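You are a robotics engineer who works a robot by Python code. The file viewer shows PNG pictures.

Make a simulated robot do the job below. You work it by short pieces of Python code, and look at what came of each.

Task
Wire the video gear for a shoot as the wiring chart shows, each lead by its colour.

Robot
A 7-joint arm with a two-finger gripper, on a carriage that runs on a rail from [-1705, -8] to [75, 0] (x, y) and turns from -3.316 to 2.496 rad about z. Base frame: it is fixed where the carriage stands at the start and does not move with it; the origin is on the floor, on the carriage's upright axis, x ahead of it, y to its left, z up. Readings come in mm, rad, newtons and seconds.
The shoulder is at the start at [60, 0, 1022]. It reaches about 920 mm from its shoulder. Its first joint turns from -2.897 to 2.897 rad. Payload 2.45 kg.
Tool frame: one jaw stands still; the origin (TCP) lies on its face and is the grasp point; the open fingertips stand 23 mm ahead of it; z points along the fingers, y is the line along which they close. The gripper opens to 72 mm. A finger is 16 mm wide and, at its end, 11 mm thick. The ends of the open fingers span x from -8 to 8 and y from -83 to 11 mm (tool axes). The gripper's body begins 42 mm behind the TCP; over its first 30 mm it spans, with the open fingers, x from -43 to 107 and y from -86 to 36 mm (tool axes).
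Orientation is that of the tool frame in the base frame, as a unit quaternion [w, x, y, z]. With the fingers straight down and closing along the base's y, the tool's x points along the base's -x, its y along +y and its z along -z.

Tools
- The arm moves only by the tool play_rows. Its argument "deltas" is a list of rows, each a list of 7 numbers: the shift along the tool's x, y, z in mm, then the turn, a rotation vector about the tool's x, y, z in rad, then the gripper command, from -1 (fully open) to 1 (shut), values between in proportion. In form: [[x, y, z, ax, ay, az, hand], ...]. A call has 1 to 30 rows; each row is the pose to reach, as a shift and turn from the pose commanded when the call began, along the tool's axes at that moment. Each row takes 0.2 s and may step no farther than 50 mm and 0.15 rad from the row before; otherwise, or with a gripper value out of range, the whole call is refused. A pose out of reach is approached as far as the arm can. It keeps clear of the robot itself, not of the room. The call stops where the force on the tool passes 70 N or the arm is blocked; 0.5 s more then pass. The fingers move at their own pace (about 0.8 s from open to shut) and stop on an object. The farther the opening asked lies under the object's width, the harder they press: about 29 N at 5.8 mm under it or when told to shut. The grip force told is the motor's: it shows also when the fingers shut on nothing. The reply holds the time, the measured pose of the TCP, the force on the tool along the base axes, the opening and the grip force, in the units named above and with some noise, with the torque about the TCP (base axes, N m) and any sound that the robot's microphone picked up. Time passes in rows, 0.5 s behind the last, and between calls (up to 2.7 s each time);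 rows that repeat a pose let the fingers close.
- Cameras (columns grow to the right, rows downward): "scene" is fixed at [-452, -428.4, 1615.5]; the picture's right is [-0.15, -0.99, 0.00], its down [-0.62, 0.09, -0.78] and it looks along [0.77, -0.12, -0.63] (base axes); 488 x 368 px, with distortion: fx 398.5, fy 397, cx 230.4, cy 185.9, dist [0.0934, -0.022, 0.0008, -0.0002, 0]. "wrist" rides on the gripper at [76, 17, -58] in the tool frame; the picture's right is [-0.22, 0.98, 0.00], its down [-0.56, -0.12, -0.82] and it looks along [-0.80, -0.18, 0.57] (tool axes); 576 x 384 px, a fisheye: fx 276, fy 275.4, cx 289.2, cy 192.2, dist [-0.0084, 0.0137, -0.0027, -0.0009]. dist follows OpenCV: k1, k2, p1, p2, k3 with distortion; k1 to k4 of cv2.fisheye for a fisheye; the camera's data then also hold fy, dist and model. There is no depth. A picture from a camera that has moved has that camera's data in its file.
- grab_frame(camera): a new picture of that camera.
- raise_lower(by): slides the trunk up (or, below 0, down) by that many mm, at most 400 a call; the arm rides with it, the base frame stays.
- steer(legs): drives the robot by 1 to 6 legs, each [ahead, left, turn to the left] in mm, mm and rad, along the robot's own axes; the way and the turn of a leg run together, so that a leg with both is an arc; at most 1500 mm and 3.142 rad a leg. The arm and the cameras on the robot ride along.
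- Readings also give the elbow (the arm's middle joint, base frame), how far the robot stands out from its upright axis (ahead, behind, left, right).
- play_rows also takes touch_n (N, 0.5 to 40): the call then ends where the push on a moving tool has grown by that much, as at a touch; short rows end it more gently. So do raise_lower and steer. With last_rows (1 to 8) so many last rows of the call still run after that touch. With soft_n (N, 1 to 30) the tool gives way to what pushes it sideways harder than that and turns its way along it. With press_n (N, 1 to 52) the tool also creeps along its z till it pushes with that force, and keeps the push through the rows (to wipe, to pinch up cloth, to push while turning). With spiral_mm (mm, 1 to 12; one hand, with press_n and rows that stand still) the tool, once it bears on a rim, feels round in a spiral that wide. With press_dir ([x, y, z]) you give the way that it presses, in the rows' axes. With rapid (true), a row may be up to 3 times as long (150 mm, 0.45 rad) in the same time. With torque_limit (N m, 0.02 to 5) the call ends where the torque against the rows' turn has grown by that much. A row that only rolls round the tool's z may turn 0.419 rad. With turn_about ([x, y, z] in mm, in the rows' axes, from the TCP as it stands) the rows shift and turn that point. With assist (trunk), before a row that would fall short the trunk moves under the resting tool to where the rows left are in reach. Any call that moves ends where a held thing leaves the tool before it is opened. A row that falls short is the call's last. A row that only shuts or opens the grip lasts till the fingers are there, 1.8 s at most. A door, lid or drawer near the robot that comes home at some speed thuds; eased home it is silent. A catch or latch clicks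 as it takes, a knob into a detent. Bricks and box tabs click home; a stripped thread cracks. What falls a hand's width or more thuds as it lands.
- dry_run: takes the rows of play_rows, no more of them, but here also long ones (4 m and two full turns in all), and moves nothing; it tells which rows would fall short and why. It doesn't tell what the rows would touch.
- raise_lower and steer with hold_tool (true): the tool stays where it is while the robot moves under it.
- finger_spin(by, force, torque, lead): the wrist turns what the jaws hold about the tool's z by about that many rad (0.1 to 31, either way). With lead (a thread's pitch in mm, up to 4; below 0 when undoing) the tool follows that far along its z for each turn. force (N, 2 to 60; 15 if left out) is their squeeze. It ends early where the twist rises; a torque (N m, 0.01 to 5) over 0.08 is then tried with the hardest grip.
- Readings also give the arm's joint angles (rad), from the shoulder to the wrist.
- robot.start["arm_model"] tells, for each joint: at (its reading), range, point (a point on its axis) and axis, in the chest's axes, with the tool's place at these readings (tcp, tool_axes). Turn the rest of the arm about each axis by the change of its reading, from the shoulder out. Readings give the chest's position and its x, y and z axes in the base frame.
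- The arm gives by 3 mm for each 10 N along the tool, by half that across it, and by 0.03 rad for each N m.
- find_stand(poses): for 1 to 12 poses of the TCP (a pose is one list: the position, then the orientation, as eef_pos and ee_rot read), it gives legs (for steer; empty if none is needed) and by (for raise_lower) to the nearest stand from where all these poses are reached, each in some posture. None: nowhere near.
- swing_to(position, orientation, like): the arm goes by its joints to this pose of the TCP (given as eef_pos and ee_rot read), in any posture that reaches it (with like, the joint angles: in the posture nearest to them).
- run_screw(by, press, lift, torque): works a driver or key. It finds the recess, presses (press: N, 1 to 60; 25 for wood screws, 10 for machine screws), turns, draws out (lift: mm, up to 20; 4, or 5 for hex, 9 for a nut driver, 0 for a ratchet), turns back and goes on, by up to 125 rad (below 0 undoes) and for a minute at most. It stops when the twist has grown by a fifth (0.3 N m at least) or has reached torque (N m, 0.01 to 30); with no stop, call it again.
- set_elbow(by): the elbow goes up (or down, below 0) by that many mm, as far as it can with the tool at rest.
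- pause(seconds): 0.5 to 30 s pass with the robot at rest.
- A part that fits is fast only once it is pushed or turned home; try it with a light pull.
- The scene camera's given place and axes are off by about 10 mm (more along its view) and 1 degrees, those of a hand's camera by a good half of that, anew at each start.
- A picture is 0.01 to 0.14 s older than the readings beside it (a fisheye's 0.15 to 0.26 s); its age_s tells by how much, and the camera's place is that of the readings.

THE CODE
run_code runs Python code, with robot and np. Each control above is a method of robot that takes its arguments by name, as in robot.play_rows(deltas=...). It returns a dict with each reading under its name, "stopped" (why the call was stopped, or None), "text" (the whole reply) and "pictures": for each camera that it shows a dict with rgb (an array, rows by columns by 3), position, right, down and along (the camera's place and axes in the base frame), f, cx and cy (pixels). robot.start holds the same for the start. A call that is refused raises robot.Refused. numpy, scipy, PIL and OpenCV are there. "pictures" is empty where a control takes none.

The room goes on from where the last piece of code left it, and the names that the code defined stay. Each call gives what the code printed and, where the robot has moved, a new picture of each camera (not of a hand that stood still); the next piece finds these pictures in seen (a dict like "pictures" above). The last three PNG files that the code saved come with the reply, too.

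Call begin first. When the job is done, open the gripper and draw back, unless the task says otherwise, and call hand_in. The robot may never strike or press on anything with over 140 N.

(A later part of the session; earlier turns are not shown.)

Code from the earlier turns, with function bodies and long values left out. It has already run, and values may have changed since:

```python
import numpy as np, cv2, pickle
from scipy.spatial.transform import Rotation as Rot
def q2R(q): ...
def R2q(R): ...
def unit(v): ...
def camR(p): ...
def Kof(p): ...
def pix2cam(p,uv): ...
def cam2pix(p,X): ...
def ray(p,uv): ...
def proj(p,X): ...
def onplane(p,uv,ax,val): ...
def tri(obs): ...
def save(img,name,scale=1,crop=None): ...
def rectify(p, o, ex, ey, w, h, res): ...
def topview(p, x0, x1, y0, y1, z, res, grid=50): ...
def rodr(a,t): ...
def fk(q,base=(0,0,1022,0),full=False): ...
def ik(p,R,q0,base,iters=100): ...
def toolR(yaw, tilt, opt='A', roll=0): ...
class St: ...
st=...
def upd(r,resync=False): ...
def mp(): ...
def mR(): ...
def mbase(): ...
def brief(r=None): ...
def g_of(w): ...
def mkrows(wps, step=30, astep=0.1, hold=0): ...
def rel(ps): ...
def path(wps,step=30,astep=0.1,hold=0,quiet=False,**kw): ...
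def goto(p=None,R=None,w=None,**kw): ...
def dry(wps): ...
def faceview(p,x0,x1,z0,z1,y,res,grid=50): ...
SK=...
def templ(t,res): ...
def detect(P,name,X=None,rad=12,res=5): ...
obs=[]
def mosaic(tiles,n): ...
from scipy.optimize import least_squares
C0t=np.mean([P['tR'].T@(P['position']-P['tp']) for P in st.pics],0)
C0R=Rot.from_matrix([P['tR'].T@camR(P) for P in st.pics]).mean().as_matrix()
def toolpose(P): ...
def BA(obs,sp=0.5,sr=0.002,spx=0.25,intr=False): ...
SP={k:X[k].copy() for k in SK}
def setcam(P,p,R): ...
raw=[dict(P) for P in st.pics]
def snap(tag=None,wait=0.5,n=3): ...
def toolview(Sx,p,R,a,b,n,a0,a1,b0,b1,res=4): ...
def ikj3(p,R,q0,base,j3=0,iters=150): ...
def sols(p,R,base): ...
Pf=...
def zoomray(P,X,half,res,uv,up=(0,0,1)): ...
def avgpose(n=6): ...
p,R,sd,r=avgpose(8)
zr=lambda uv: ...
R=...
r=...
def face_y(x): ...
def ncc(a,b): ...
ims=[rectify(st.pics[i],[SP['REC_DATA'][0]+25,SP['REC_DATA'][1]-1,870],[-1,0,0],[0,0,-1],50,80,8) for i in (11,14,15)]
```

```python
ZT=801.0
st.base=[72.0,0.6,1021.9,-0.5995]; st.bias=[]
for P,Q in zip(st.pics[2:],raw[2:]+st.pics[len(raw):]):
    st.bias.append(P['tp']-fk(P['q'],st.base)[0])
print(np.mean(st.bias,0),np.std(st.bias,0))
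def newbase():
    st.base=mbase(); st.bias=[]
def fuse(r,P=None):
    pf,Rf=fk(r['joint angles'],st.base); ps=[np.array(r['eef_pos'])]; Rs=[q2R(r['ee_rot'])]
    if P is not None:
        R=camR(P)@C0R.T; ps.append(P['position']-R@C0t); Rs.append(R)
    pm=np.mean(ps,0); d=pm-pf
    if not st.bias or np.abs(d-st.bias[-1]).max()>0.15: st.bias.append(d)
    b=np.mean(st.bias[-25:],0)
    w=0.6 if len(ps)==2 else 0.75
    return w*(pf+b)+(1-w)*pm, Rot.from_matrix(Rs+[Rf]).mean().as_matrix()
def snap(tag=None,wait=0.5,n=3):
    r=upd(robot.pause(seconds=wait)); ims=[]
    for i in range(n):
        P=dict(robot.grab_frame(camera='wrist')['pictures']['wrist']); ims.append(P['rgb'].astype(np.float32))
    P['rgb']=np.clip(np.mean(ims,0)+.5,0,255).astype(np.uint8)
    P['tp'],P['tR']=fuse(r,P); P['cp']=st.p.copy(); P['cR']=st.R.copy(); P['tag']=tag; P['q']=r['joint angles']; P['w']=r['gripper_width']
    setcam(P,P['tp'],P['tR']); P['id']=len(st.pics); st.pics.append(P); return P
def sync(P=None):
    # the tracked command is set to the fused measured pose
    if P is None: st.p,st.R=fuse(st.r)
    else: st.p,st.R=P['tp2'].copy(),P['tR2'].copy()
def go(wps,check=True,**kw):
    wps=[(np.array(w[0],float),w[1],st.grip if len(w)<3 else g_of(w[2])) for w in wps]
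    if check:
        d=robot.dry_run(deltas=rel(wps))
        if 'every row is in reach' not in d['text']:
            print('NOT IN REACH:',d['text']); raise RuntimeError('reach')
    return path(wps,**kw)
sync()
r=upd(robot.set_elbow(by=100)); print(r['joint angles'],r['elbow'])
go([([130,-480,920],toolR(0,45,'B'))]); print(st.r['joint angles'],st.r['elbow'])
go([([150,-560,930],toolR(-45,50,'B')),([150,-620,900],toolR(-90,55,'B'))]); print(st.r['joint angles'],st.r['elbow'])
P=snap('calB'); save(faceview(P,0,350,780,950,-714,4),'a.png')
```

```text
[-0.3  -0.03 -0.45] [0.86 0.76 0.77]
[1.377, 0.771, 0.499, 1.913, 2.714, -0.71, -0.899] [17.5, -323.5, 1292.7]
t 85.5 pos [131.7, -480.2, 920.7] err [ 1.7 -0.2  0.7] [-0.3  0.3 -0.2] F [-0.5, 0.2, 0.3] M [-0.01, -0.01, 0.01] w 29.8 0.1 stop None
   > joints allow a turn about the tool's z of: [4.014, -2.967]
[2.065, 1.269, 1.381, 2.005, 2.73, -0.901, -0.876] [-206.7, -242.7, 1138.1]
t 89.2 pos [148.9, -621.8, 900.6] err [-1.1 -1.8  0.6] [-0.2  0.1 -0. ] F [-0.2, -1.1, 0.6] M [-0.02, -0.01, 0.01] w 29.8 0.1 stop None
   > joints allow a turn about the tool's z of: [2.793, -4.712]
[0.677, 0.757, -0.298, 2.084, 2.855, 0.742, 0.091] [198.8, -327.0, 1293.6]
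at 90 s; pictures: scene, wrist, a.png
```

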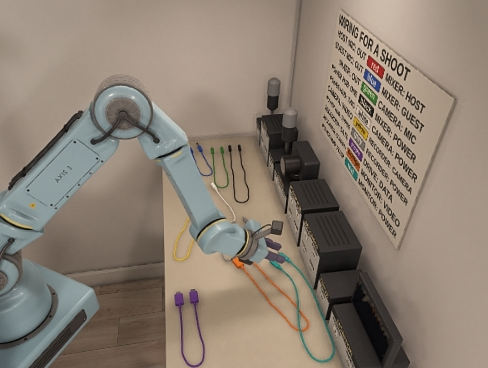

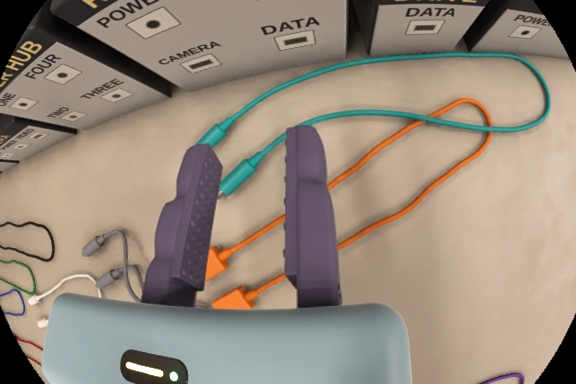

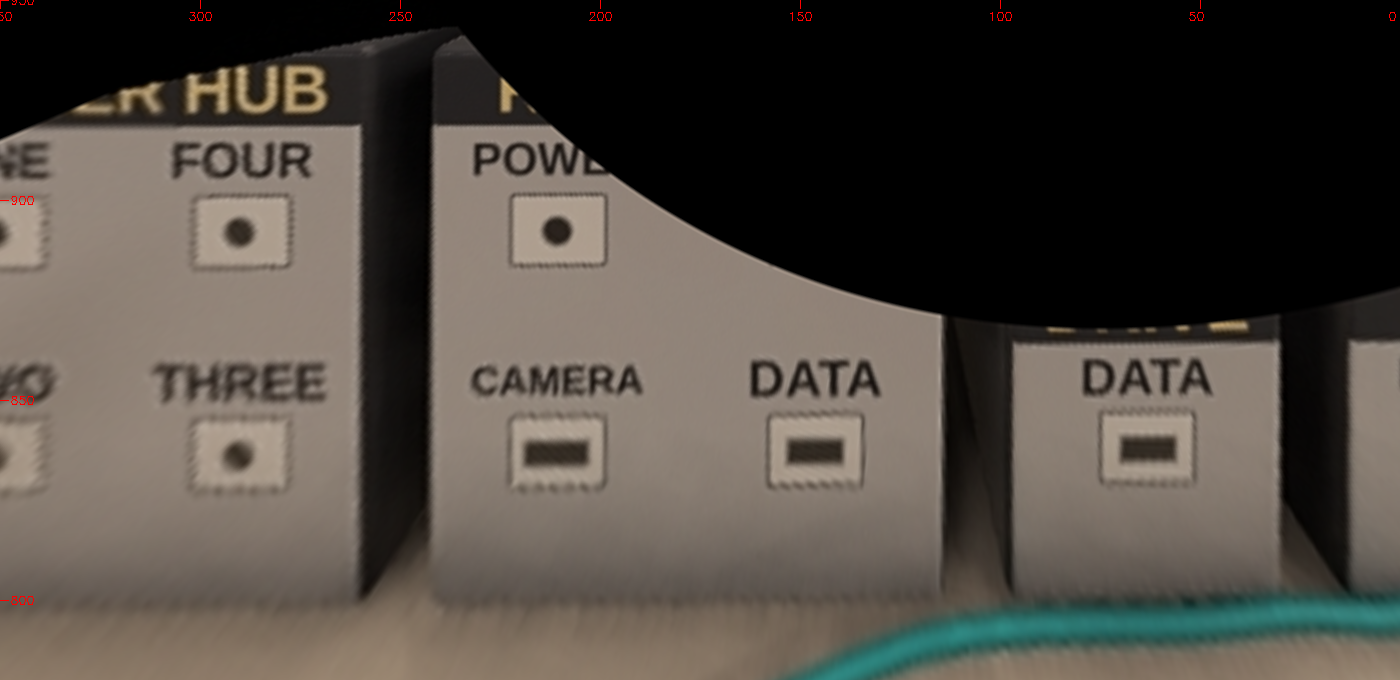

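```python
newids=[P['id']]
for p,y,t,ro in [([180,-630,880],-90,65,0),([260,-640,870],-80,60,0),([330,-610,900],-75,65,10),([440,-620,870],-70,60,0),([540,-620,880],-75,65,20),([660,-620,880],-75,55,45),([720,-600,900],-70,55,70)]:
    go([(p,toolR(y,t,'B',ro))],quiet=True); P=snap('calB'); newids.append(P['id']); print(P['id'],P['tp'],P['q'],st.r['elbow'],st.r['ft_force'])
def getobs(ids,rad=5,maxd=350):
    o=[];tiles=[]
    for i in ids:
        P=st.pics[i]
        for k in SK:
            dv=SP[k]-P['position']
            if np.linalg.norm(dv)>maxd or abs(unit(dv)[1])<0.33: continue
            d=detect(P,k,rad=rad)
            if d and d['score']>0.72 and d['clean']:
                o.append((P['id'],k,d['uv']))
                im=d['im'].copy(); cv2.circle(im,(int(d['pt'][0]),int(d['pt'][1])),3,(255,0,0),-1); cv2.putText(im,f"{P['id']} {k}",(2,20),0,0.7,(0,255,0),2)
                tiles.append(cv2.resize(im,(104,88),interpolation=cv2.INTER_AREA))
    return o,tiles
o2,tiles=getobs(newids); save(mosaic(tiles,12),'a.png')
def toolpose(P): return P['tp'],P['tR']
for P,Q in zip(st.pics[2:16],raw[2:16]):
    R=camR(Q)@C0R.T; pm=(Q['position']-R@C0t+Q['tp'])/2; pf,Rf=fk(P['q'],st.base)
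    P['tp']=0.6*(pf+np.mean(st.bias,0))+0.4*pm; P['tR']=Rot.from_matrix([R,Q['tR'],Rf]).mean().as_matrix()
obsall=[o for o in obs if o[0]>=2]+o2
he,X,dp,sd=BA(obsall,sp=0.4,sr=0.0012,spx=0.1)
for k in SK: print(k,X[k])
for i in dp: print(i,dp[i][:3],np.degrees(dp[i][3:]))
```

```text
23 [ 181.26 -628.89  878.07] [0.428, 0.929, -0.531, 2.082, 2.859, 1.035, 0.185] [279.9, -339.9, 1238.8] [0.3, 1.4, 0.0]
24 [ 261.39 -640.86  869.74] [0.389, 0.922, -0.457, 1.976, 2.796, 0.871, 0.223] [295.4, -328.1, 1239.5] [-0.1, 0.7, -0.3]
25 [ 331.62 -611.59  898.98] [0.333, 0.85, -0.379, 2.039, 2.765, 1.004, 0.265] [306.8, -303.1, 1264.7] [0.6, 0.6, -0.1]
26 [ 442.81 -620.37  867.95] [-0.007, 1.04, -0.637, 1.796, 2.862, 0.681, 0.504] [411.1, -257.1, 1202.8] [-0.3, 0.4, -0.7]
27 [ 543.21 -620.75  877.85] [-0.248, 1.244, -0.911, 1.604, 2.866, 0.621, 1.237] [478.3, -197.9, 1130.5] [-0.1, 0.6, -0.3]
28 [ 661.26 -620.24  876.38] [-0.103, 1.229, -0.644, 1.265, 2.663, 0.539, 1.646] [457.7, -240.7, 1131.2] [-0.3, 0.0, -0.3]
29 [ 721.82 -600.1   898.53] [-0.051, 1.255, -0.506, 1.152, 2.672, 0.777, 1.747] [447.3, -255.4, 1114.8] [1.4, 0.4, 0.1]
rms px 0.02642708454665345 he [-3.03 -0.24  5.83] [-0.   -0.02 -0.25] sd [0.21 0.15 0.54] [0.04 0.03 0.04] intr [ 0. -0. -0.]
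pose sd [0.34 0.29 0.57] [0.02 0.03 0.03]
HOST_OUT [ 813.09 -709.96  838.94]
MIX_POWER [ 733.33 -710.52  893.91]
MIX_HOST [ 733.33 -710.53  838.99]
MIX_OUT [ 673.37 -710.75  893.99]
MIX_GUEST [ 673.37 -710.87  838.99]
GUEST_OUT [ 593.44 -711.37  839.02]
CAM_MIC [ 516.43 -711.77  839.06]
CAM_POWER [ 468.44 -712.14  839.08]
CAM_VIDEO [ 420.45 -712.41  839.12]
HUB_ONE [ 348.48 -712.7   894.16]
HUB_TWO [ 348.43 -712.81  839.15]
HUB_FOUR [ 288.47 -713.1   894.21]
HUB_THREE [ 288.44 -713.14  839.2 ]
REC_POWER [ 210.45 -713.57  894.24]
REC_CAMERA [ 210.41 -713.6   839.2 ]
REC_SCREEN [ 146.45 -713.9   894.29]
REC_DATA [ 146.36 -713.93  839.23]
DRIVE [  63.27 -714.41  839.24]
MON_POWER [ -21.82 -714.86  839.29]
MON_VIDEO [ -91.85 -715.2   839.29]
2 [ 0.44 -0.27  0.18] [-0.05 -0.06  0.03]
3 [1.06 0.17 0.09] [-0.   -0.05  0.02]
4 [-0.09  0.09 -0.87] [ 0.03  0.01 -0.02]
5 [ 0.13  0.41 -0.58] [ 0.04 -0.   -0.02]
6 [-0.39 -0.25  0.1 ] [-0.01  0.06 -0.03]
7 [-0.22 -0.39  0.3 ] [-0.03  0.02 -0.04]
8 [-0.02 -0.39 -0.04] [-0.02  0.01  0.01]
9 [ 0.1  -0.35 -0.31] [-0.    0.03  0.11]
10 [ 0.19 -0.31 -0.15] [-0.    0.01 -0.02]
11 [ 0.2   0.08 -0.28] [ 0.01 -0.03  0.03]
12 [-0.16 -0.3  -0.36] [0.01 0.05 0.02]
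13 [ 0.1  -0.29 -0.1 ] [-0.   -0.03 -0.05]
14 [-0.45  0.27 -0.61] [ 0.04 -0.03 -0.04]
15 [-0.14 -0.3  -0.58] [ 0.01  0.02 -0.02]
22 [-0.15  0.09  1.04] [-0.02  0.05 -0.04]
23 [0.01 0.13 0.82] [-0.    0.01  0.02]
24 [-0.1   0.2   0.27] [ 0.01  0.02 -0.  ]
25 [0.12 0.54 0.03] [ 0.01  0.   -0.  ]
26 [0.63 0.28 0.04] [ 0.   -0.02  0.02]
27 [-0.39  0.26  0.88] [ 0.   -0.01 -0.  ]
28 [-0.14  0.29  1.4 ] [-0.03  0.    0.  ]
at 101 s; pictures: scene, wrist, a.png
```

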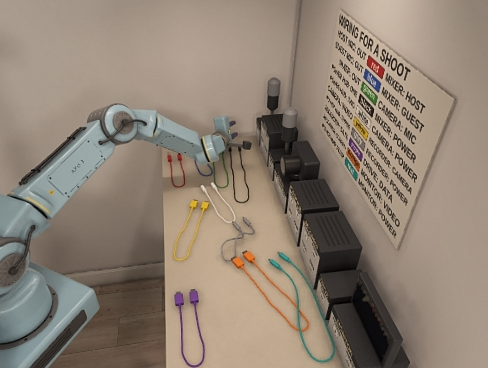

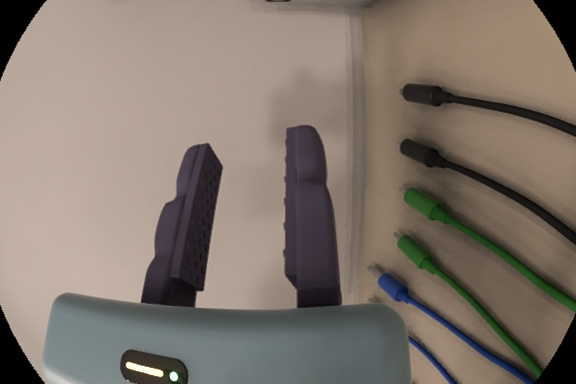

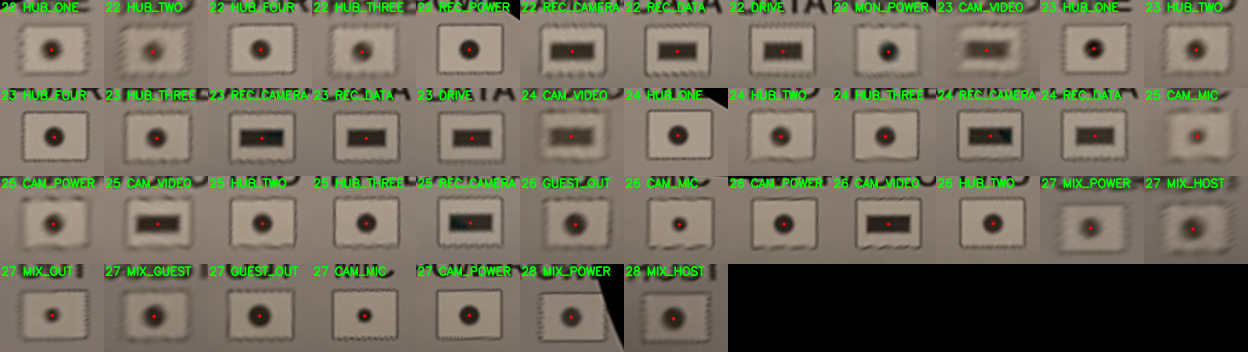

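```python
CT=C0t+he[:3]; CR=C0R@Rot.from_rotvec(he[3:]).as_matrix()
SP={k:X[k].copy() for k in SK}; ZT=800.5
def face_y(x): return np.interp(x,[-92,813],[-715.2,-710.0])
HIN=-90+np.degrees(np.arctan2(5.2,905))
def plugview(P,c,h,z,a0=-45,a1=45,b0=-30,b1=50,res=10,marks=()):
    # picture: up = plug heading (a), left = +b (left of the heading)
    f=np.array([np.cos(np.radians(h)),np.sin(np.radians(h)),0]); l=np.array([-f[1],f[0],0]); c3=np.array([c[0],c[1],z])
    return gridview(P,c3,f,l,a0,a1,b0,b1,res,marks)
def gridview(P,c3,f,l,a0,a1,b0,b1,res,marks=()):
    img=rectify(P,c3+f*a1+l*b1,-l,-f,b1-b0,a1-a0,res).copy()
    for b in range(int(np.ceil(b0/5))*5,b1+1,5):
        u=int((b1-b)*res); cv2.line(img,(u,0),(u,8),(255,255,0),1)
        if b%10==0: cv2.putText(img,str(b),(u-8,20),0,0.4,(255,255,0),1)
    for a in range(int(np.ceil(a0/5))*5,a1+1,5):
        v=int((a1-a)*res); cv2.line(img,(0,v),(8,v),(255,255,0),1)
        if a%10==0: cv2.putText(img,str(a),(10,v+4),0,0.4,(255,255,0),1)
    for a in range(int(np.ceil(a0/10))*10,a1+1,10):
        for b in range(int(np.ceil(b0/10))*10,b1+1,10):
            cv2.circle(img,(int((b1-b)*res),int((a1-a)*res)),1 if (a or b) else 3,(0,255,255),-1)
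    for poly in marks:
        pts=np.array([[(b1-b)*res,(a1-a)*res] for a,b in poly]).round().astype(np.int32); cv2.polylines(img,[pts],True,(0,255,0),1)
    return img
sync()
go([([560,-520,930],toolR(-50,50,'B')),([330,-540,930],toolR(0,45,'B')),([240,-588,880],toolR(24,50,'B'),45)])
print(st.r['joint angles'],st.r['elbow'])
P=snap('orangeB')
save(np.hstack([plugview(P,[238,-573],24,ZT+11.5),plugview(P,[238,-573],24,ZT+5.75)]),'a.png')
```

```text
t 107.3 pos [237.8, -586.8, 878.8] err [-2.2  1.2 -1.2] [-0.1 -0.3 -0.2] F [0.6, -0.1, 0.5] M [0.0, 0.02, 0.02] w 45.1 0.2 stop None
   > joints allow a turn about the tool's z of: [3.84, -4.189]
[0.738, 1.051, -0.443, 1.398, 0.513, 1.855, -0.063] [190.4, -396.1, 1194.6]
at 108 s; pictures: scene, wrist, a.png
```

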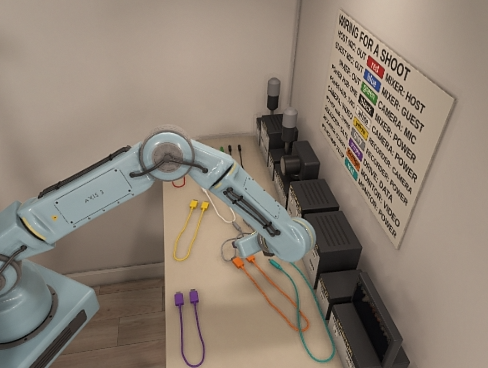

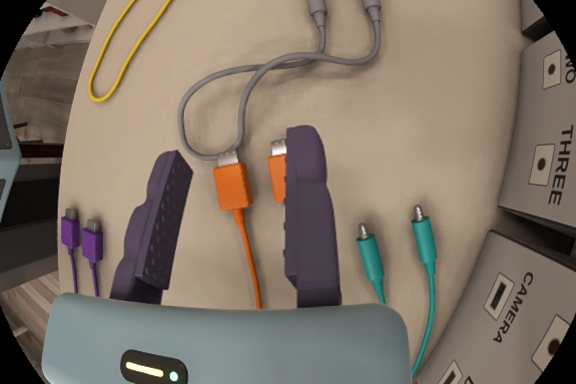

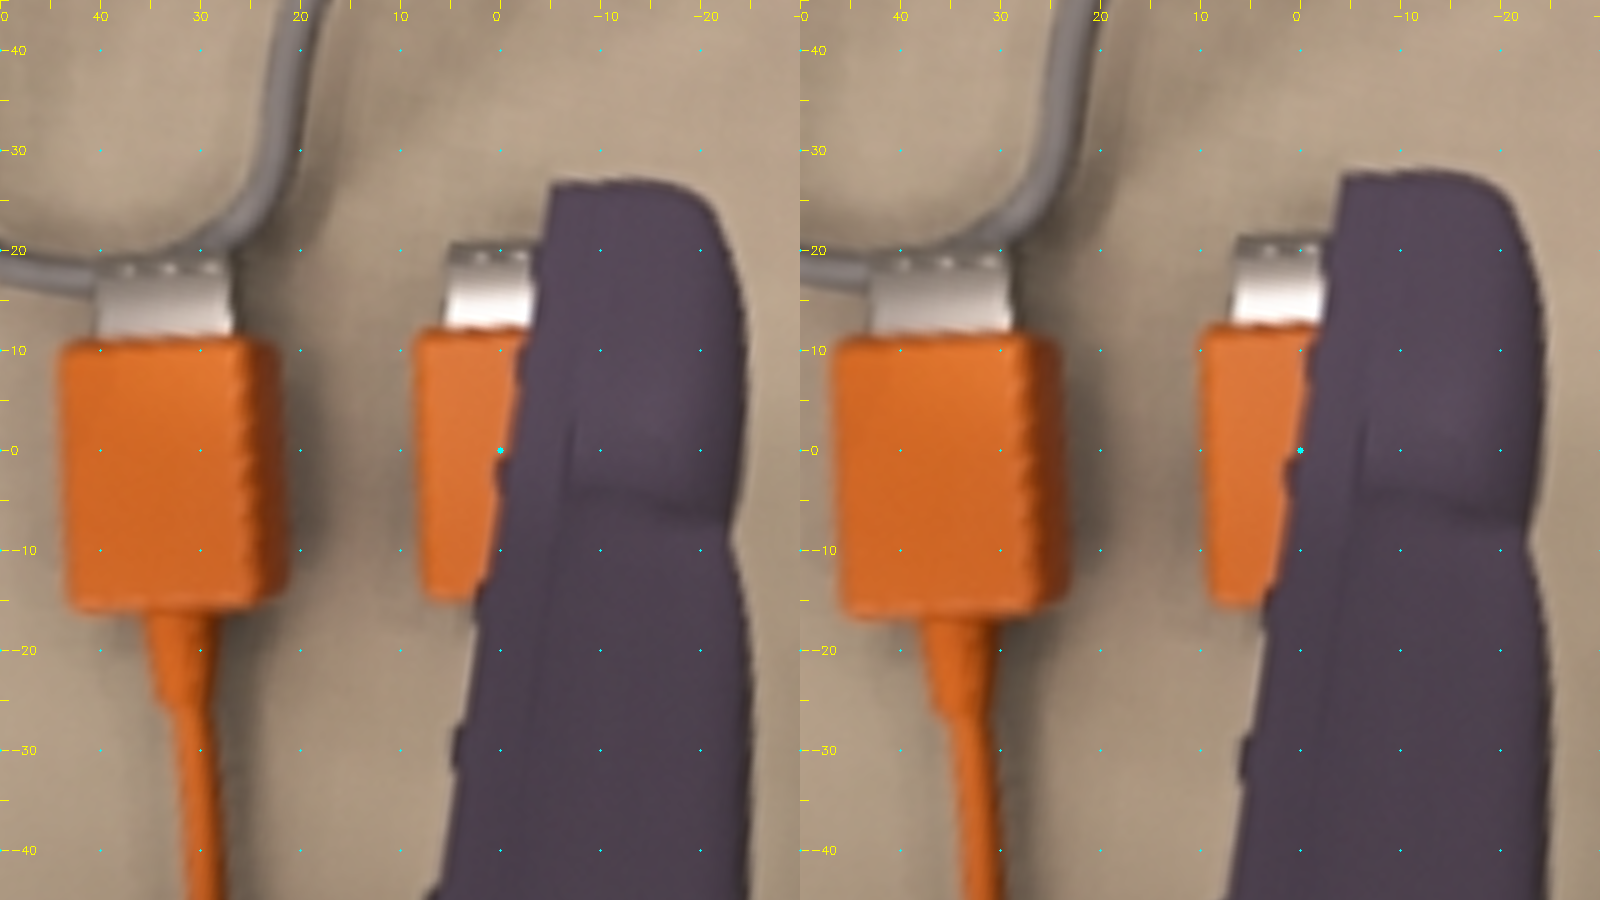

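```python
BOX=[((780,846),(-830,-710),(800,884)),((643,764),(-830,-710.5),(800,940)),((560,626),(-830,-711.3),(800,884)),((393,543),(-830,-712),(800,884)),((428,488),(-830,-713),(905,967)),((398,540),(-830,-765),(884,985)),
((259,378),(-830,-712.9),(800,940)),((115,242),(-830,-713.7),(800,940)),((30,97),(-830,-714.4),(800,884)),((-125,13),(-830,-715),(800,884)),((-135,25),(-830,-755),(884,1020)),
((788,838),(-790,-738),(884,1045)),((568,618),(-790,-738),(884,1045)),((-2000,2000),(-1000,-830),(0,2000)),((858,1000),(-1000,1000),(0,2000)),((-140,858),(-830,-350),(700,800.5))]
BN=['host','mixer','guest','cam','lens','cambody','hub','rec','drive','mon','screen','mic1','mic2','wall','endwall','table']
BLO=np.array([[a[0] for a in b] for b in BOX],float);BHI=np.array([[a[1] for a in b] for b in BOX],float)
def handpts():
    L=[]
    for x in (-22,22):
        for y in np.linspace(-86,36,6):
            for z in (-42,-72): L.append(('body',x,y,z,0))
    for y in (-45,0,30):
        for z in (-44,-78): L.append(('motor',-43,y,z,0))
    for a in np.arange(0,6.28,0.52):
        for z in (-78,-110): L.append(('flange',36*np.cos(a),36*np.sin(a),z,0))
    L+=[('camera',85,18,-61,22),('wrist',0,0,-181.6,55),('wrist2',0,0,-140,45)]
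    return [l[0] for l in L],np.array([l[1:4] for l in L],float),np.array([l[4] for l in L],float)
HN,HP,HRad=handpts()
def sdist(Xs):
    d=np.maximum(BLO[None]-Xs[:,None],Xs[:,None]-BHI[None]); return np.linalg.norm(np.maximum(d,0),axis=2)+np.minimum(d.max(2),0)
def clearance(p,R):
    D=sdist(p+HP@R.T)-HRad[:,None]; i,j=np.unravel_index(np.argmin(D),D.shape); return round(float(D[i,j]),1),HN[i],BN[j]
def armclear(q=None):
    q=q if q is not None else st.r['joint angles']; p,R,pts,axs=fk(q,st.base,True)
    Xs=np.array([pts[3]+(pts[5]-pts[3])*t for t in np.linspace(0,1,8)]+[pts[1]+(pts[3]-pts[1])*t for t in (0.6,0.8)]); rad=np.r_[np.linspace(70,48,8),65,65]
    D=sdist(Xs)-rad[:,None]; i,j=np.unravel_index(np.argmin(D),D.shape); return round(float(D[i,j]),1),int(i),BN[j]
def go(wps,check=True,minc=4,**kw):
    wps=[(np.array(w[0],float),w[1],st.grip if len(w)<3 else g_of(w[2])) for w in wps]
    c=min(clearance(p,R) for p,R,g in mkrows(wps,10,0.05))
    if c[0]<minc: raise RuntimeError(f'clearance {c}')
    if check:
        d=robot.dry_run(deltas=rel(wps))
        if 'every row is in reach' not in d['text']:
            print('NOT IN REACH:',d['text']); raise RuntimeError('reach')
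    r=path(wps,**kw)
    if not kw.get('quiet'): print('   clr',c,'arm',armclear(),'q',r['joint angles'])
    return r
def brief(r=None):
    r=r or st.r
    print('t',r['time_s'],'pos',r['eef_pos'],'F',r['ft_force'],'M',r['moment'],'w',r['gripper_width'],r['gripper_force'],'stop',r['stopped'])
    known=('time_s','eef_pos','ee_rot','ft_force','moment','gripper_','joint angles','elbow','trunk travel','robot x','stands out','chest ','joints allow')
    for l in r['text'].split('\n'):
        if l.strip() and not l.startswith(known) and l.strip()!=r['stopped']: print('   >',l)
def fl(h): f=np.array([np.cos(np.radians(h)),np.sin(np.radians(h)),0]); return f,np.array([-f[1],f[0],0])
PL={'H':dict(W=20,H=11.6,L=28,pin=9),'U':dict(W=18,H=11.6,L=28,pin=9),'D':dict(W=12,H=12,L=28,pin=9.5),'J':dict(W=13,H=13,L=28,pin=28),'j':dict(W=11,H=11,L=28,pin=13)}
def pickpose(c,h,t,th=50,back=20,gap=2,clear=0.5):
    f,l=fl(h); R=toolR(h,th,'B'); d=PL[t]
    return np.array([c[0],c[1],ZT+clear])+f*(d['L']/2-back)-l*(d['W']/2+gap)-R@np.array([-8,0,23.]),R
def ab2xy(c,h,a,b): f,l=fl(h); return (np.array([c[0],c[1],0])+f*a+l*b)[:2]
def lower(c,h,t,th=50,back=20,gap=2,gap2=None):
    sync(); p,R=pickpose(c,h,t,th,back,gap); w=PL[t]['W']+gap+(gap if gap2 is None else gap2)
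    go([(p+[0,0,22],R,w)],hold=2,quiet=True); sync()
    go([(p+[0,0,16],R,w)],quiet=True,check=False)
    r=go([(p+[0,0,3],R,w)],step=2.5,touch_n=2.5,quiet=True,check=False)
    if not r['stopped']: r=go([(p+[0,0,-3],R,w)],step=0.7,touch_n=2,quiet=True,check=False)
    pf,Rf=fuse(r); zc=(pf+Rf@np.array([-8,0,23.]))[2]
    print('touch',bool(r['stopped']),'corner z',round(zc,2),'err',Rf.T@(pf-p),'F',r['ft_force'],'w',r['gripper_width'],armclear())
    st.pk=dict(c=c,h=h,t=t,th=th,back=back,zc=zc,p=pf,R=Rf); sync(); return zc
c=ab2xy([238,-573],24,-1.5,-1.4); print(c)
lower(c,25.7,'H',gap=2.2)
P=snap(); save(plugview(P,c,25.7,ZT+11.6),'a.png')
```

```text
[ 237.2  -574.89]
touch False corner z 799.12 err [-0.92 -0.22  1.73] F [-0.1, 0.6, 0.1] w 24.0 (12.5, 7, 'rec')
at 113 s; pictures: scene, wrist, a.png
```

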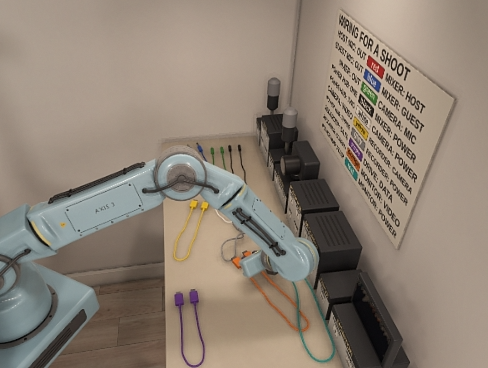

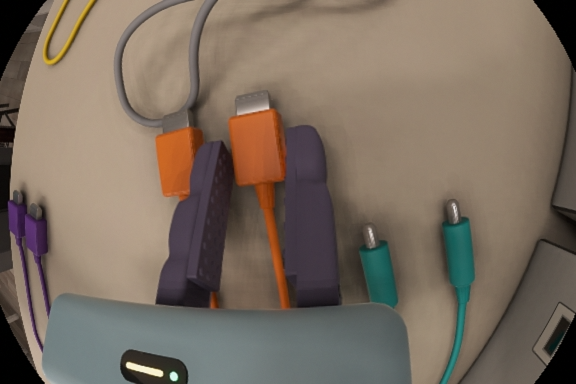

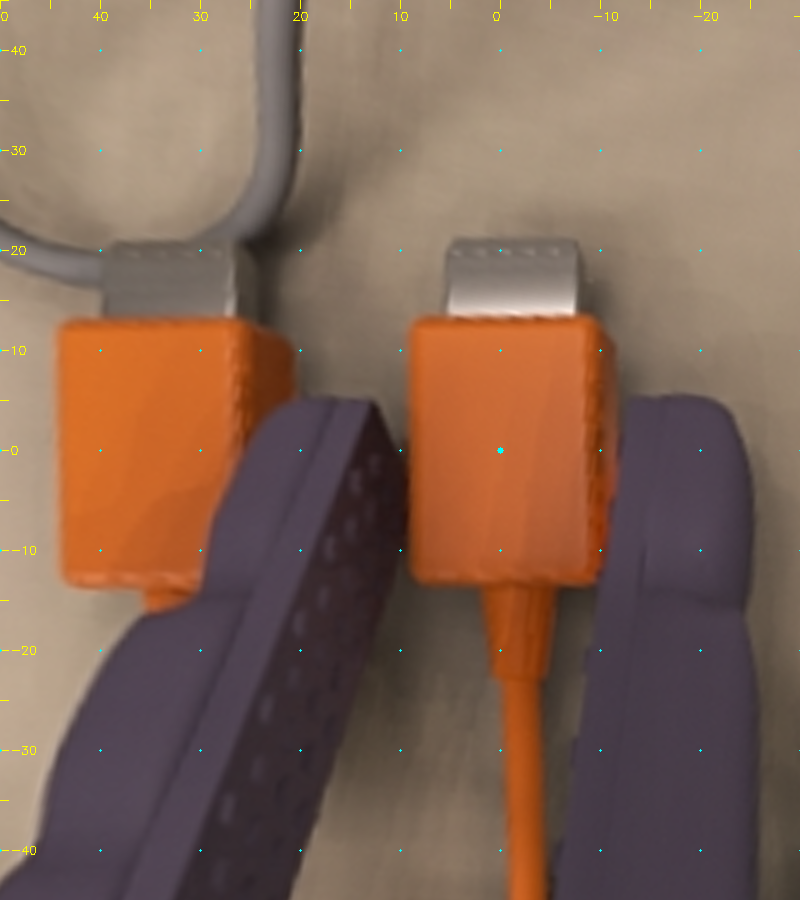

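```python
P1=P
print(fuse(st.r)[0],st.r['eef_pos'],fk(st.r['joint angles'],st.base)[0],st.r['chest position'],np.mean(st.bias[-25:],0))
for i in range(5):
    r=go([(st.p+[0,0,-1],st.R)],step=0.5,hold=3,quiet=True,check=False)
    pf,Rf=fuse(r); print(i,round((pf+Rf@np.array([-8,0,23.]))[2],2),r['ft_force'],r['moment'])
    if r['ft_force'][2]>2: break
P=snap(); save(plugview(P,c,25.7,ZT+11.6),'a.png')
```

```text
[ 226.38 -593.36  820.28] [226.2, -593.8, 821.4] [ 226.98 -593.35  819.47] [71.5, 1.0, 1023.4] [-0.54  0.14  0.44]
0 798.77 [0.3, 0.9, 2.6] [0.03, -0.05, 0.01]
at 115 s; pictures: scene, wrist, a.png
```

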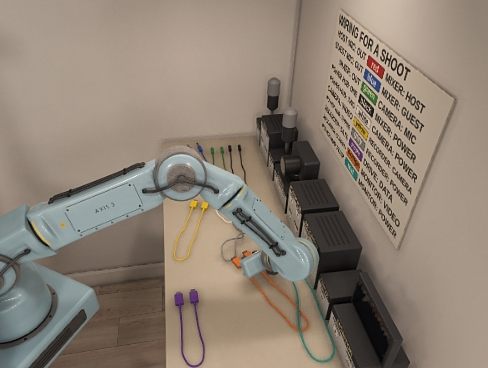

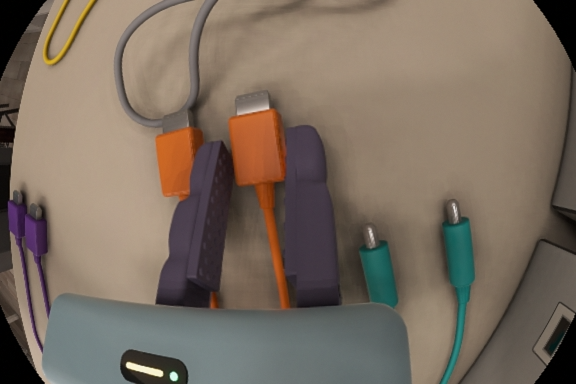

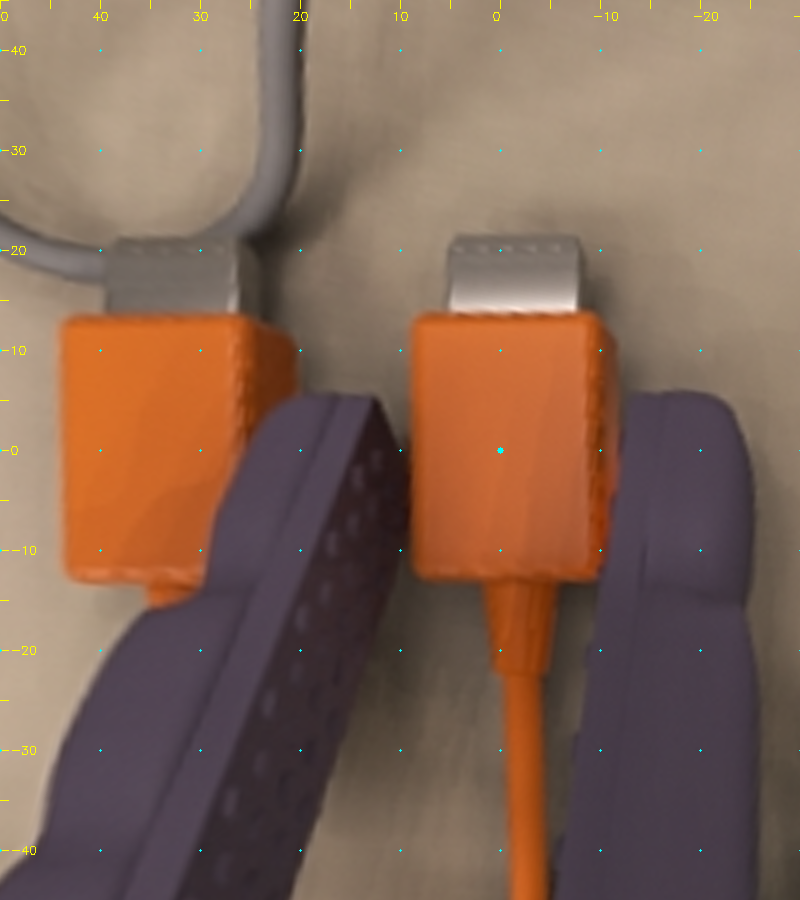

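```python
st.rec=[]
def upd(r,resync=False):
    st.r=r
    if 'joint angles' in r:
        e=np.r_[np.array(r['eef_pos'])-fk(r['joint angles'],st.base)[0],np.array(r['chest position'])-st.base[:3]]
        if not st.rec or np.abs(e-st.rec[-1]).max()>0.3: st.rec.append(e)
    if resync: st.p,st.R=fuse(r)
    return r
def close():
    return path([(st.p,st.R,1.0)],hold=5)
def handview(P,th=50,za=5.8,W=20,res=10,a0=-25,a1=50,marks=(),dz=0):
    # plane of the plug's axis in the hand; origin: over the finger's low corner, on the plug's nominal axis
    t=np.radians(th); fT=np.array([np.cos(t),0,np.sin(t)]); uT=np.array([np.sin(t),0,-np.cos(t)]); o=np.array([-8,-W/2,23.])+uT*(za+dz)
    R=P['tR2']; return gridview(P,P['tp2']+R@o,R@fT,-R[:,1],a0,a1,-25,25,res,marks)
go([(st.p+[0,0,0.5],st.R)],hold=2,check=False)
close()
P2=snap()
sync()
go([(st.p+[0,0,25],st.R)],step=6)
P3=snap()
save(np.hstack([handview(P2,dz=5.8),handview(P3,dz=5.8),handview(P3,dz=2.3)]),'a.png')
print(np.array(st.rec))
```

```text
t 115.6 pos [226.2, -593.8, 821.4] F [0.7, 0.1, 3.3] M [0.01, -0.02, 0.02] w 24.0 0.0 stop None
   > mean force: [0.3, 0.13, 2.78]
   clr (5.6, 'wrist', 'rec') arm (12.6, 7, 'rec') q [0.764, 1.182, -0.442, 1.311, 0.522, 1.85, -0.115]
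t 117.4 pos [226.2, -593.8, 821.4] F [-0.1, 0.7, 3.3] M [0.0, -0.05, 0.01] w 18.7 29.7 stop None
   > mean force: [-0.26, 0.29, 2.68]
t 119.4 pos [227.0, -592.9, 845.2] F [-0.1, 0.7, -0.3] M [-0.02, 0.0, -0.02] w 18.7 28.5 stop None
   clr (6.1, 'wrist', 'rec') arm (15.4, 7, 'rec') q [0.763, 1.136, -0.442, 1.323, 0.492, 1.873, -0.103]
[[-1.29 -0.98  2.84 -0.6   0.6   1.5 ]
 [-0.36 -0.82  2.6  -0.6   0.6   1.5 ]
 [-0.61  0.77  1.58 -0.5   0.4   1.5 ]]
at 120 s; pictures: scene, wrist, a.png
```

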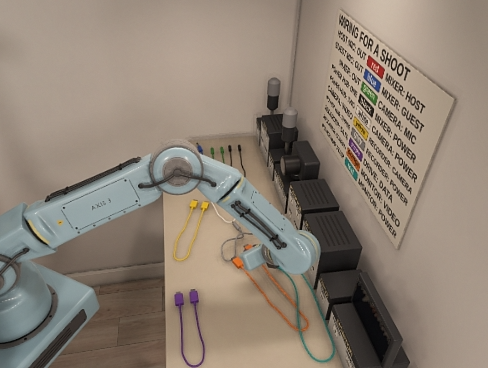

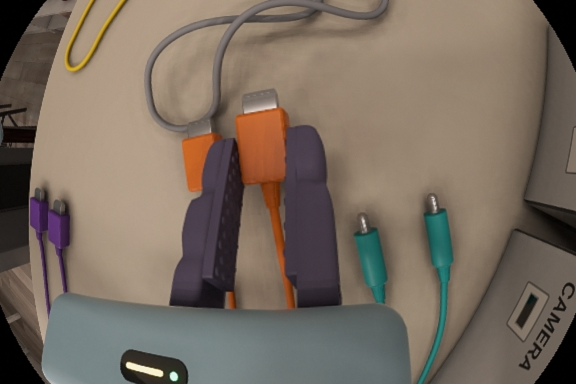

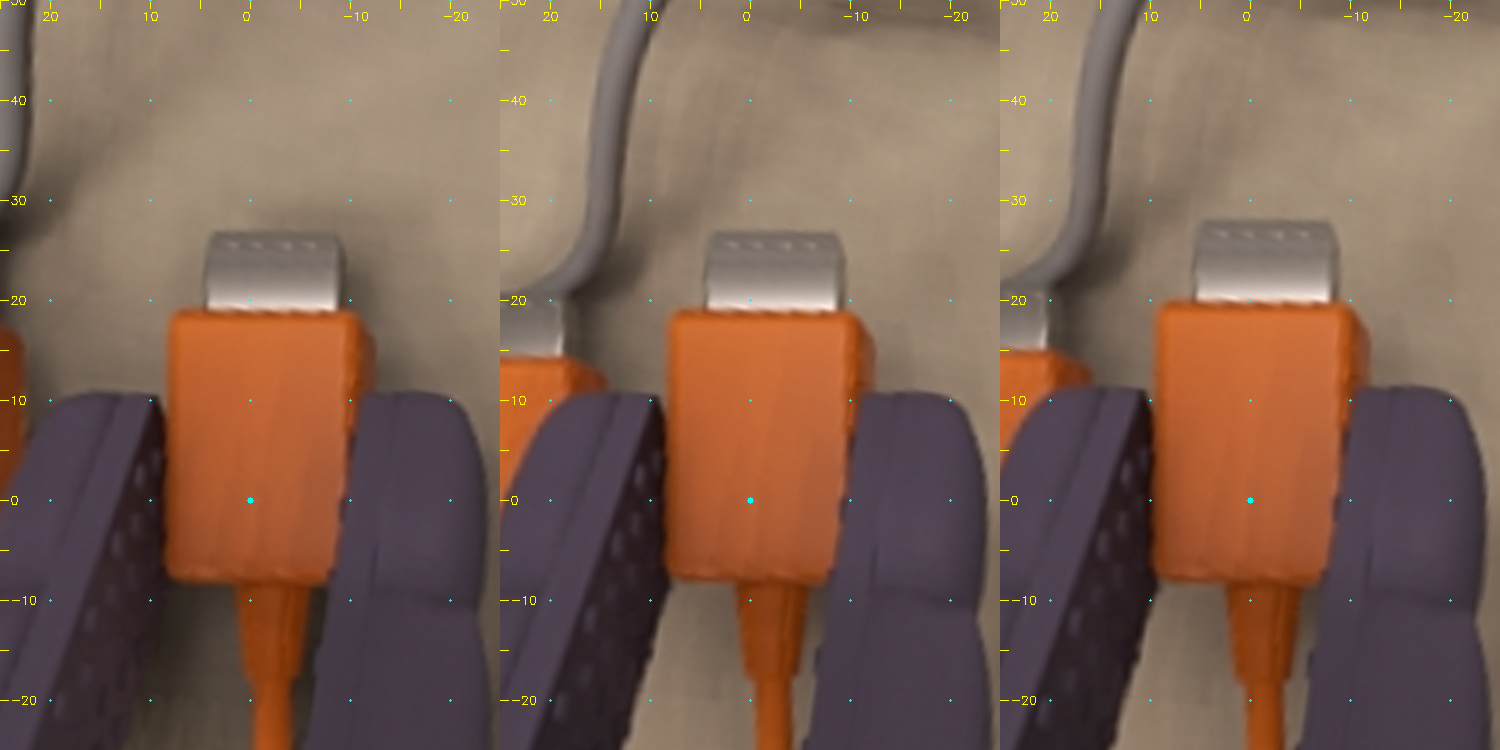

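```python
st.bias=[b*np.array([1,1,0]) for b in st.bias]
def fuse(r,P=None):
    base=list(st.base); base[2]=r['chest position'][2]
    pf,Rf=fk(r['joint angles'],base); ps=[np.array(r['eef_pos'])]; Rs=[q2R(r['ee_rot'])]
    if P is not None:
        R=camR(P)@C0R.T; ps.append(P['position']-R@C0t); Rs.append(R)
    pm=np.mean(ps,0); d=pm-pf
    if not st.bias or np.abs(d-st.bias[-1]).max()>0.5: st.bias.append(d)
    b=np.mean(st.bias[-40:],0)
    w=0.6 if len(ps)==2 else 0.75
    return w*(pf+b)+(1-w)*pm, Rot.from_matrix(Rs+[Rf]).mean().as_matrix()
def sceneview(name='s.png',crop=(140,120,400,368),k=4):
    Sx=robot.grab_frame(camera='scene')['pictures']['scene']; save(Sx['rgb'],name,k,crop); return Sx
sync()
go([([240,-585,900],toolR(20,50,'B')),([320,-540,930],toolR(0,50,'B'))],step=12)
go([([230,-520,960],toolR(-45,50,'B'))],step=12)
sceneview()
```

```text
t 123.1 pos [319.2, -541.3, 930.5] F [0.2, 0.0, -0.2] M [-0.01, -0.01, 0.02] w 18.7 28.9 stop None
   clr (16.0, 'wrist', 'rec') arm (156.1, 7, 'rec') q [0.415, 0.841, -0.646, 1.826, 1.028, 1.592, 0.175]
t 125.4 pos [229.9, -521.0, 962.4] F [-0.3, 0.7, 0.6] M [0.01, -0.02, 0.0] w 18.7 28.8 stop None
   clr (126.7, 'motor', 'table') arm (228.8, 7, 'table') q [0.23, 0.71, -0.937, 2.244, 1.613, 1.321, 0.403]
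at 126 s; pictures: scene, wrist, s.png
```

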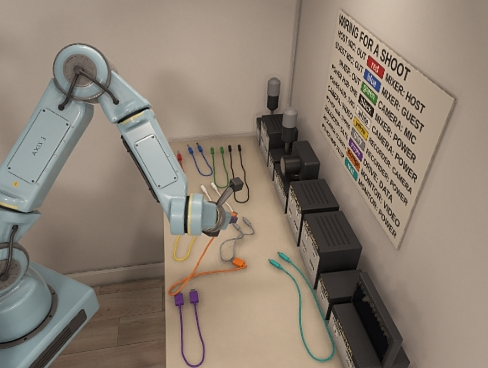

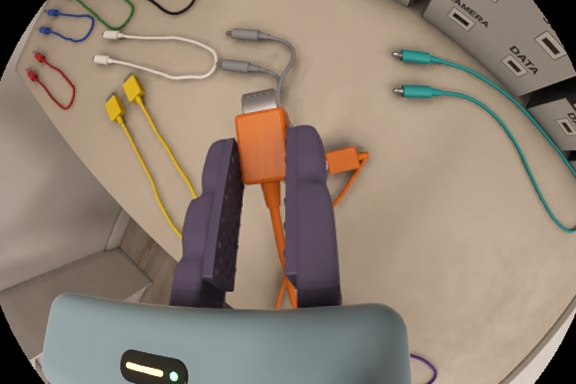

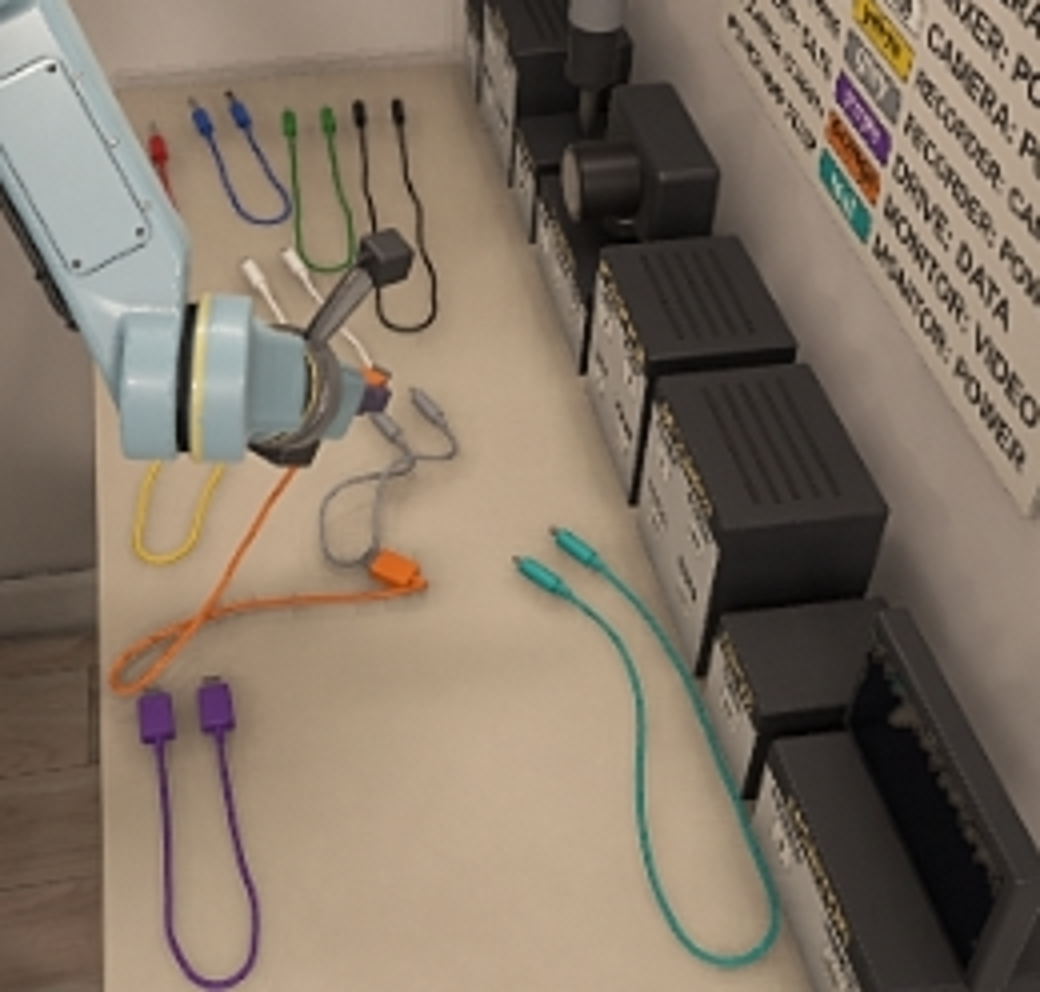

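```python
def setplug(t,a_tip,w,za,Rpick,b=0,th=None):
    uT=Rpick.T@np.array([0,0,1.]); uT[1]=0; uT=unit(uT); fT=np.array([-uT[2],0,uT[0]])
    st.pl=dict(t=t,f=fT,u=uT,tip=np.array([-8,-w/2-b,23.])+fT*a_tip+uT*za,a=a_tip,w=w,za=za)
    print('plug tilt',np.degrees(np.arctan2(fT[2],fT[0])),'tip',st.pl['tip'])
def inspose(name,dist,roll=0,dx=0,dz=0):
    f,l=fl(HIN); u=np.array([0,0,1.]); pl=st.pl
    R=np.stack([f,np.cross(u,f),u],1)@np.stack([pl['f'],np.cross(pl['u'],pl['f']),pl['u']],1).T
    if roll: R=rodr(f,np.radians(roll))@R
    return SP[name]-f*dist+l*dx+u*dz-R@pl['tip'],R
def pnp(P,maxd=260,minang=0.25,show=True,skip=(),sp=0.6,sr=0.0015):
    o=[]
    for k in SK:
        if k in skip or k in st.done: continue
        dv=SP[k]-P['position']
        if np.linalg.norm(dv)>maxd or abs(unit(dv)[1])<minang: continue
        d=detect(P,k,rad=5)
        if d and d['score']>0.7 and d['clean']: o.append((k,d['uv']))
    if not o: print('pnp: none'); return P
    Xs=np.array([SP[k] for k,_ in o]); uv=np.array([u for _,u in o])
    def res(x):
        p=P['tp']+x[:3]; R=Rot.from_rotvec(x[3:]).as_matrix()@P['tR']
        return np.r_[((cam2pix(P,(Xs-(p+R@CT))@(R@CR))-uv)/0.15).ravel(),x[:3]/sp,x[3:]/sr]
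    so=least_squares(res,np.zeros(6),loss='soft_l1',x_scale=[1,1,1,.003,.003,.003]); x=so.x
    setcam(P,P['tp']+x[:3],Rot.from_rotvec(x[3:]).as_matrix()@P['tR'])
    if show: print('pnp',[k for k,_ in o],'shift',x[:3],np.degrees(x[3:]),'res px',np.abs(so.fun[:2*len(o)]).max().round(1)*0.15)
    return P
st.done=set()
def tiperr(name,P=None):
    p,R=(P['tp2'],P['tR2']) if P is not None else fuse(st.r); f,l=fl(HIN); d=p+R@st.pl['tip']-SP[name]
    ax=R@st.pl['f']
    return np.array([d@f,d@l,d[2]]),np.degrees([ax@l,ax[2]])
def insview(P,name,res=8):
    f,l=fl(HIN); a=gridview(P,SP[name],f,l,-70,25,-35,35,res)
    b=gridview(P,SP[name],np.array([0,0,1.]),l,-35,60,-35,35,res)
    return np.hstack([a,b])
setplug('H',28.4,18.7,5.8,P2['tR2'])
p,R=inspose('MON_VIDEO',25)
sync()
go([([60,-540,940],toolR(-80,50,'B')),(p+[0,60,50],R),(p,R)],step=15)
P=pnp(snap()); print(tiperr('MON_VIDEO',P))
save(insview(P,'MON_VIDEO'),'a.png')
```

```text
plug tilt 49.91026099074457 tip [14.73 -9.35 40.99]
t 133.2 pos [-102.3, -648.9, 853.7] F [-0.2, 1.0, 0.4] M [0.01, 0.02, -0.01] w 18.7 29.1 stop None
   clr (49.4, 'motor', 'table') arm (121.1, 7, 'table') q [0.808, 1.197, -0.965, 1.752, 1.951, 1.23, 0.82]
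pnp ['MON_POWER', 'MON_VIDEO'] shift [ 0.43  0.11 -0.54] [ 0.01  0.01 -0.01] res px 0.03
(array([-25.31,   0.22,  -1.2 ]), array([0.11, 0.09]))
at 134 s; pictures: scene, wrist, a.png
```

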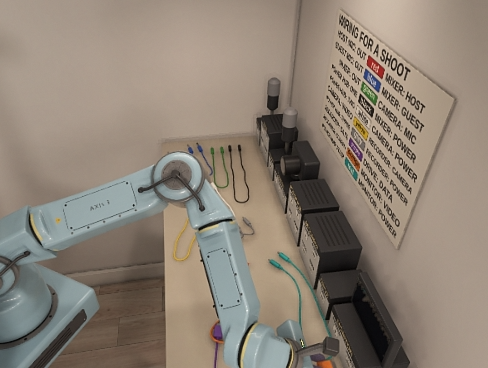

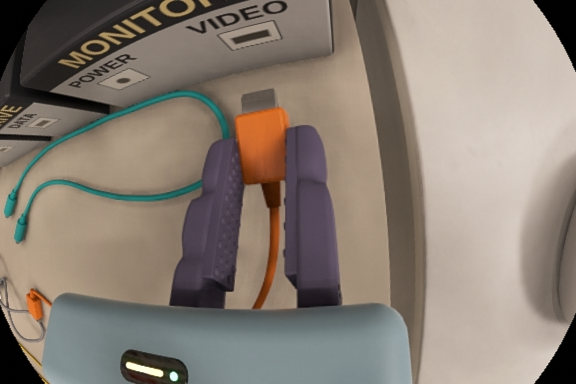

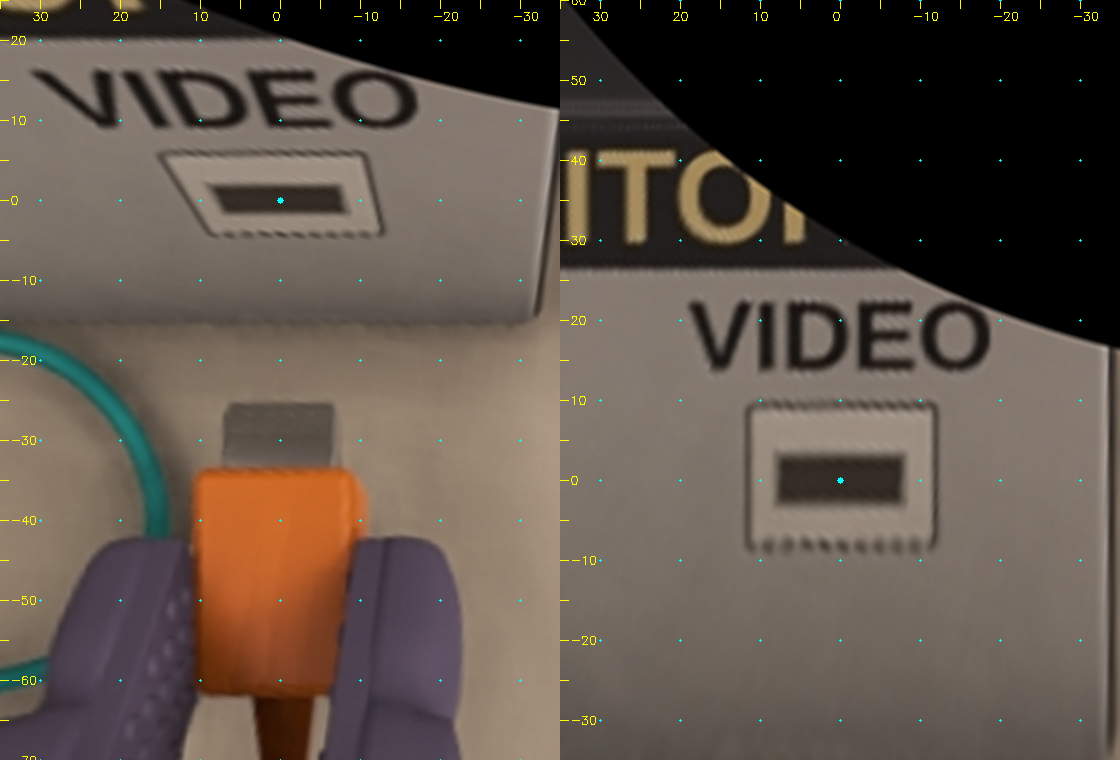

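```python
def approach(name,dist,P,roll=0,dx=0,dz=0,step=5,**kw):
    sync(P); p,R=inspose(name,dist,roll,dx,dz)
    return go([(p,R)],step=step,check=False,quiet=True,minc=0,**kw)
approach('MON_VIDEO',5,P)
P=pnp(snap()); print(tiperr('MON_VIDEO',P))
approach('MON_VIDEO',-9,P,step=1,touch_n=5); brief()
P=pnp(snap(),minang=0.2); print(tiperr('MON_VIDEO',P)); brief()
save(insview(P,'MON_VIDEO'),'a.png')
```

```text
pnp ['MON_POWER', 'MON_VIDEO'] shift [ 0.65  0.21 -0.72] [ 0.01  0.01 -0.02] res px 0.03
(array([-4.44,  1.  , -0.12]), array([0.11, 0.05]))
t 137.4 pos [-102.8, -673.7, 854.6] F [0.2, 0.1, -1.0] M [0.02, -0.01, -0.03] w 18.7 29.2 stop stopped in row 7: the force on the tool changed by as much as was asked; the commanded pose now lies on the row's line, as far along as the tool got
pnp ['MON_POWER'] shift [ 0.08 -0.25  0.15] [-0.   -0.   -0.01] res px 0.0
(array([-0.38, -0.85,  0.6 ]), array([0.08, 0.05]))
t 137.9 pos [-102.8, -673.7, 854.7] F [0.0, 0.3, -0.2] M [-0.01, 0.0, 0.01] w 18.7 29.2 stop None
   > mean force: [-0.21, 0.27, -0.17]
at 138 s; pictures: scene, wrist, a.png
```

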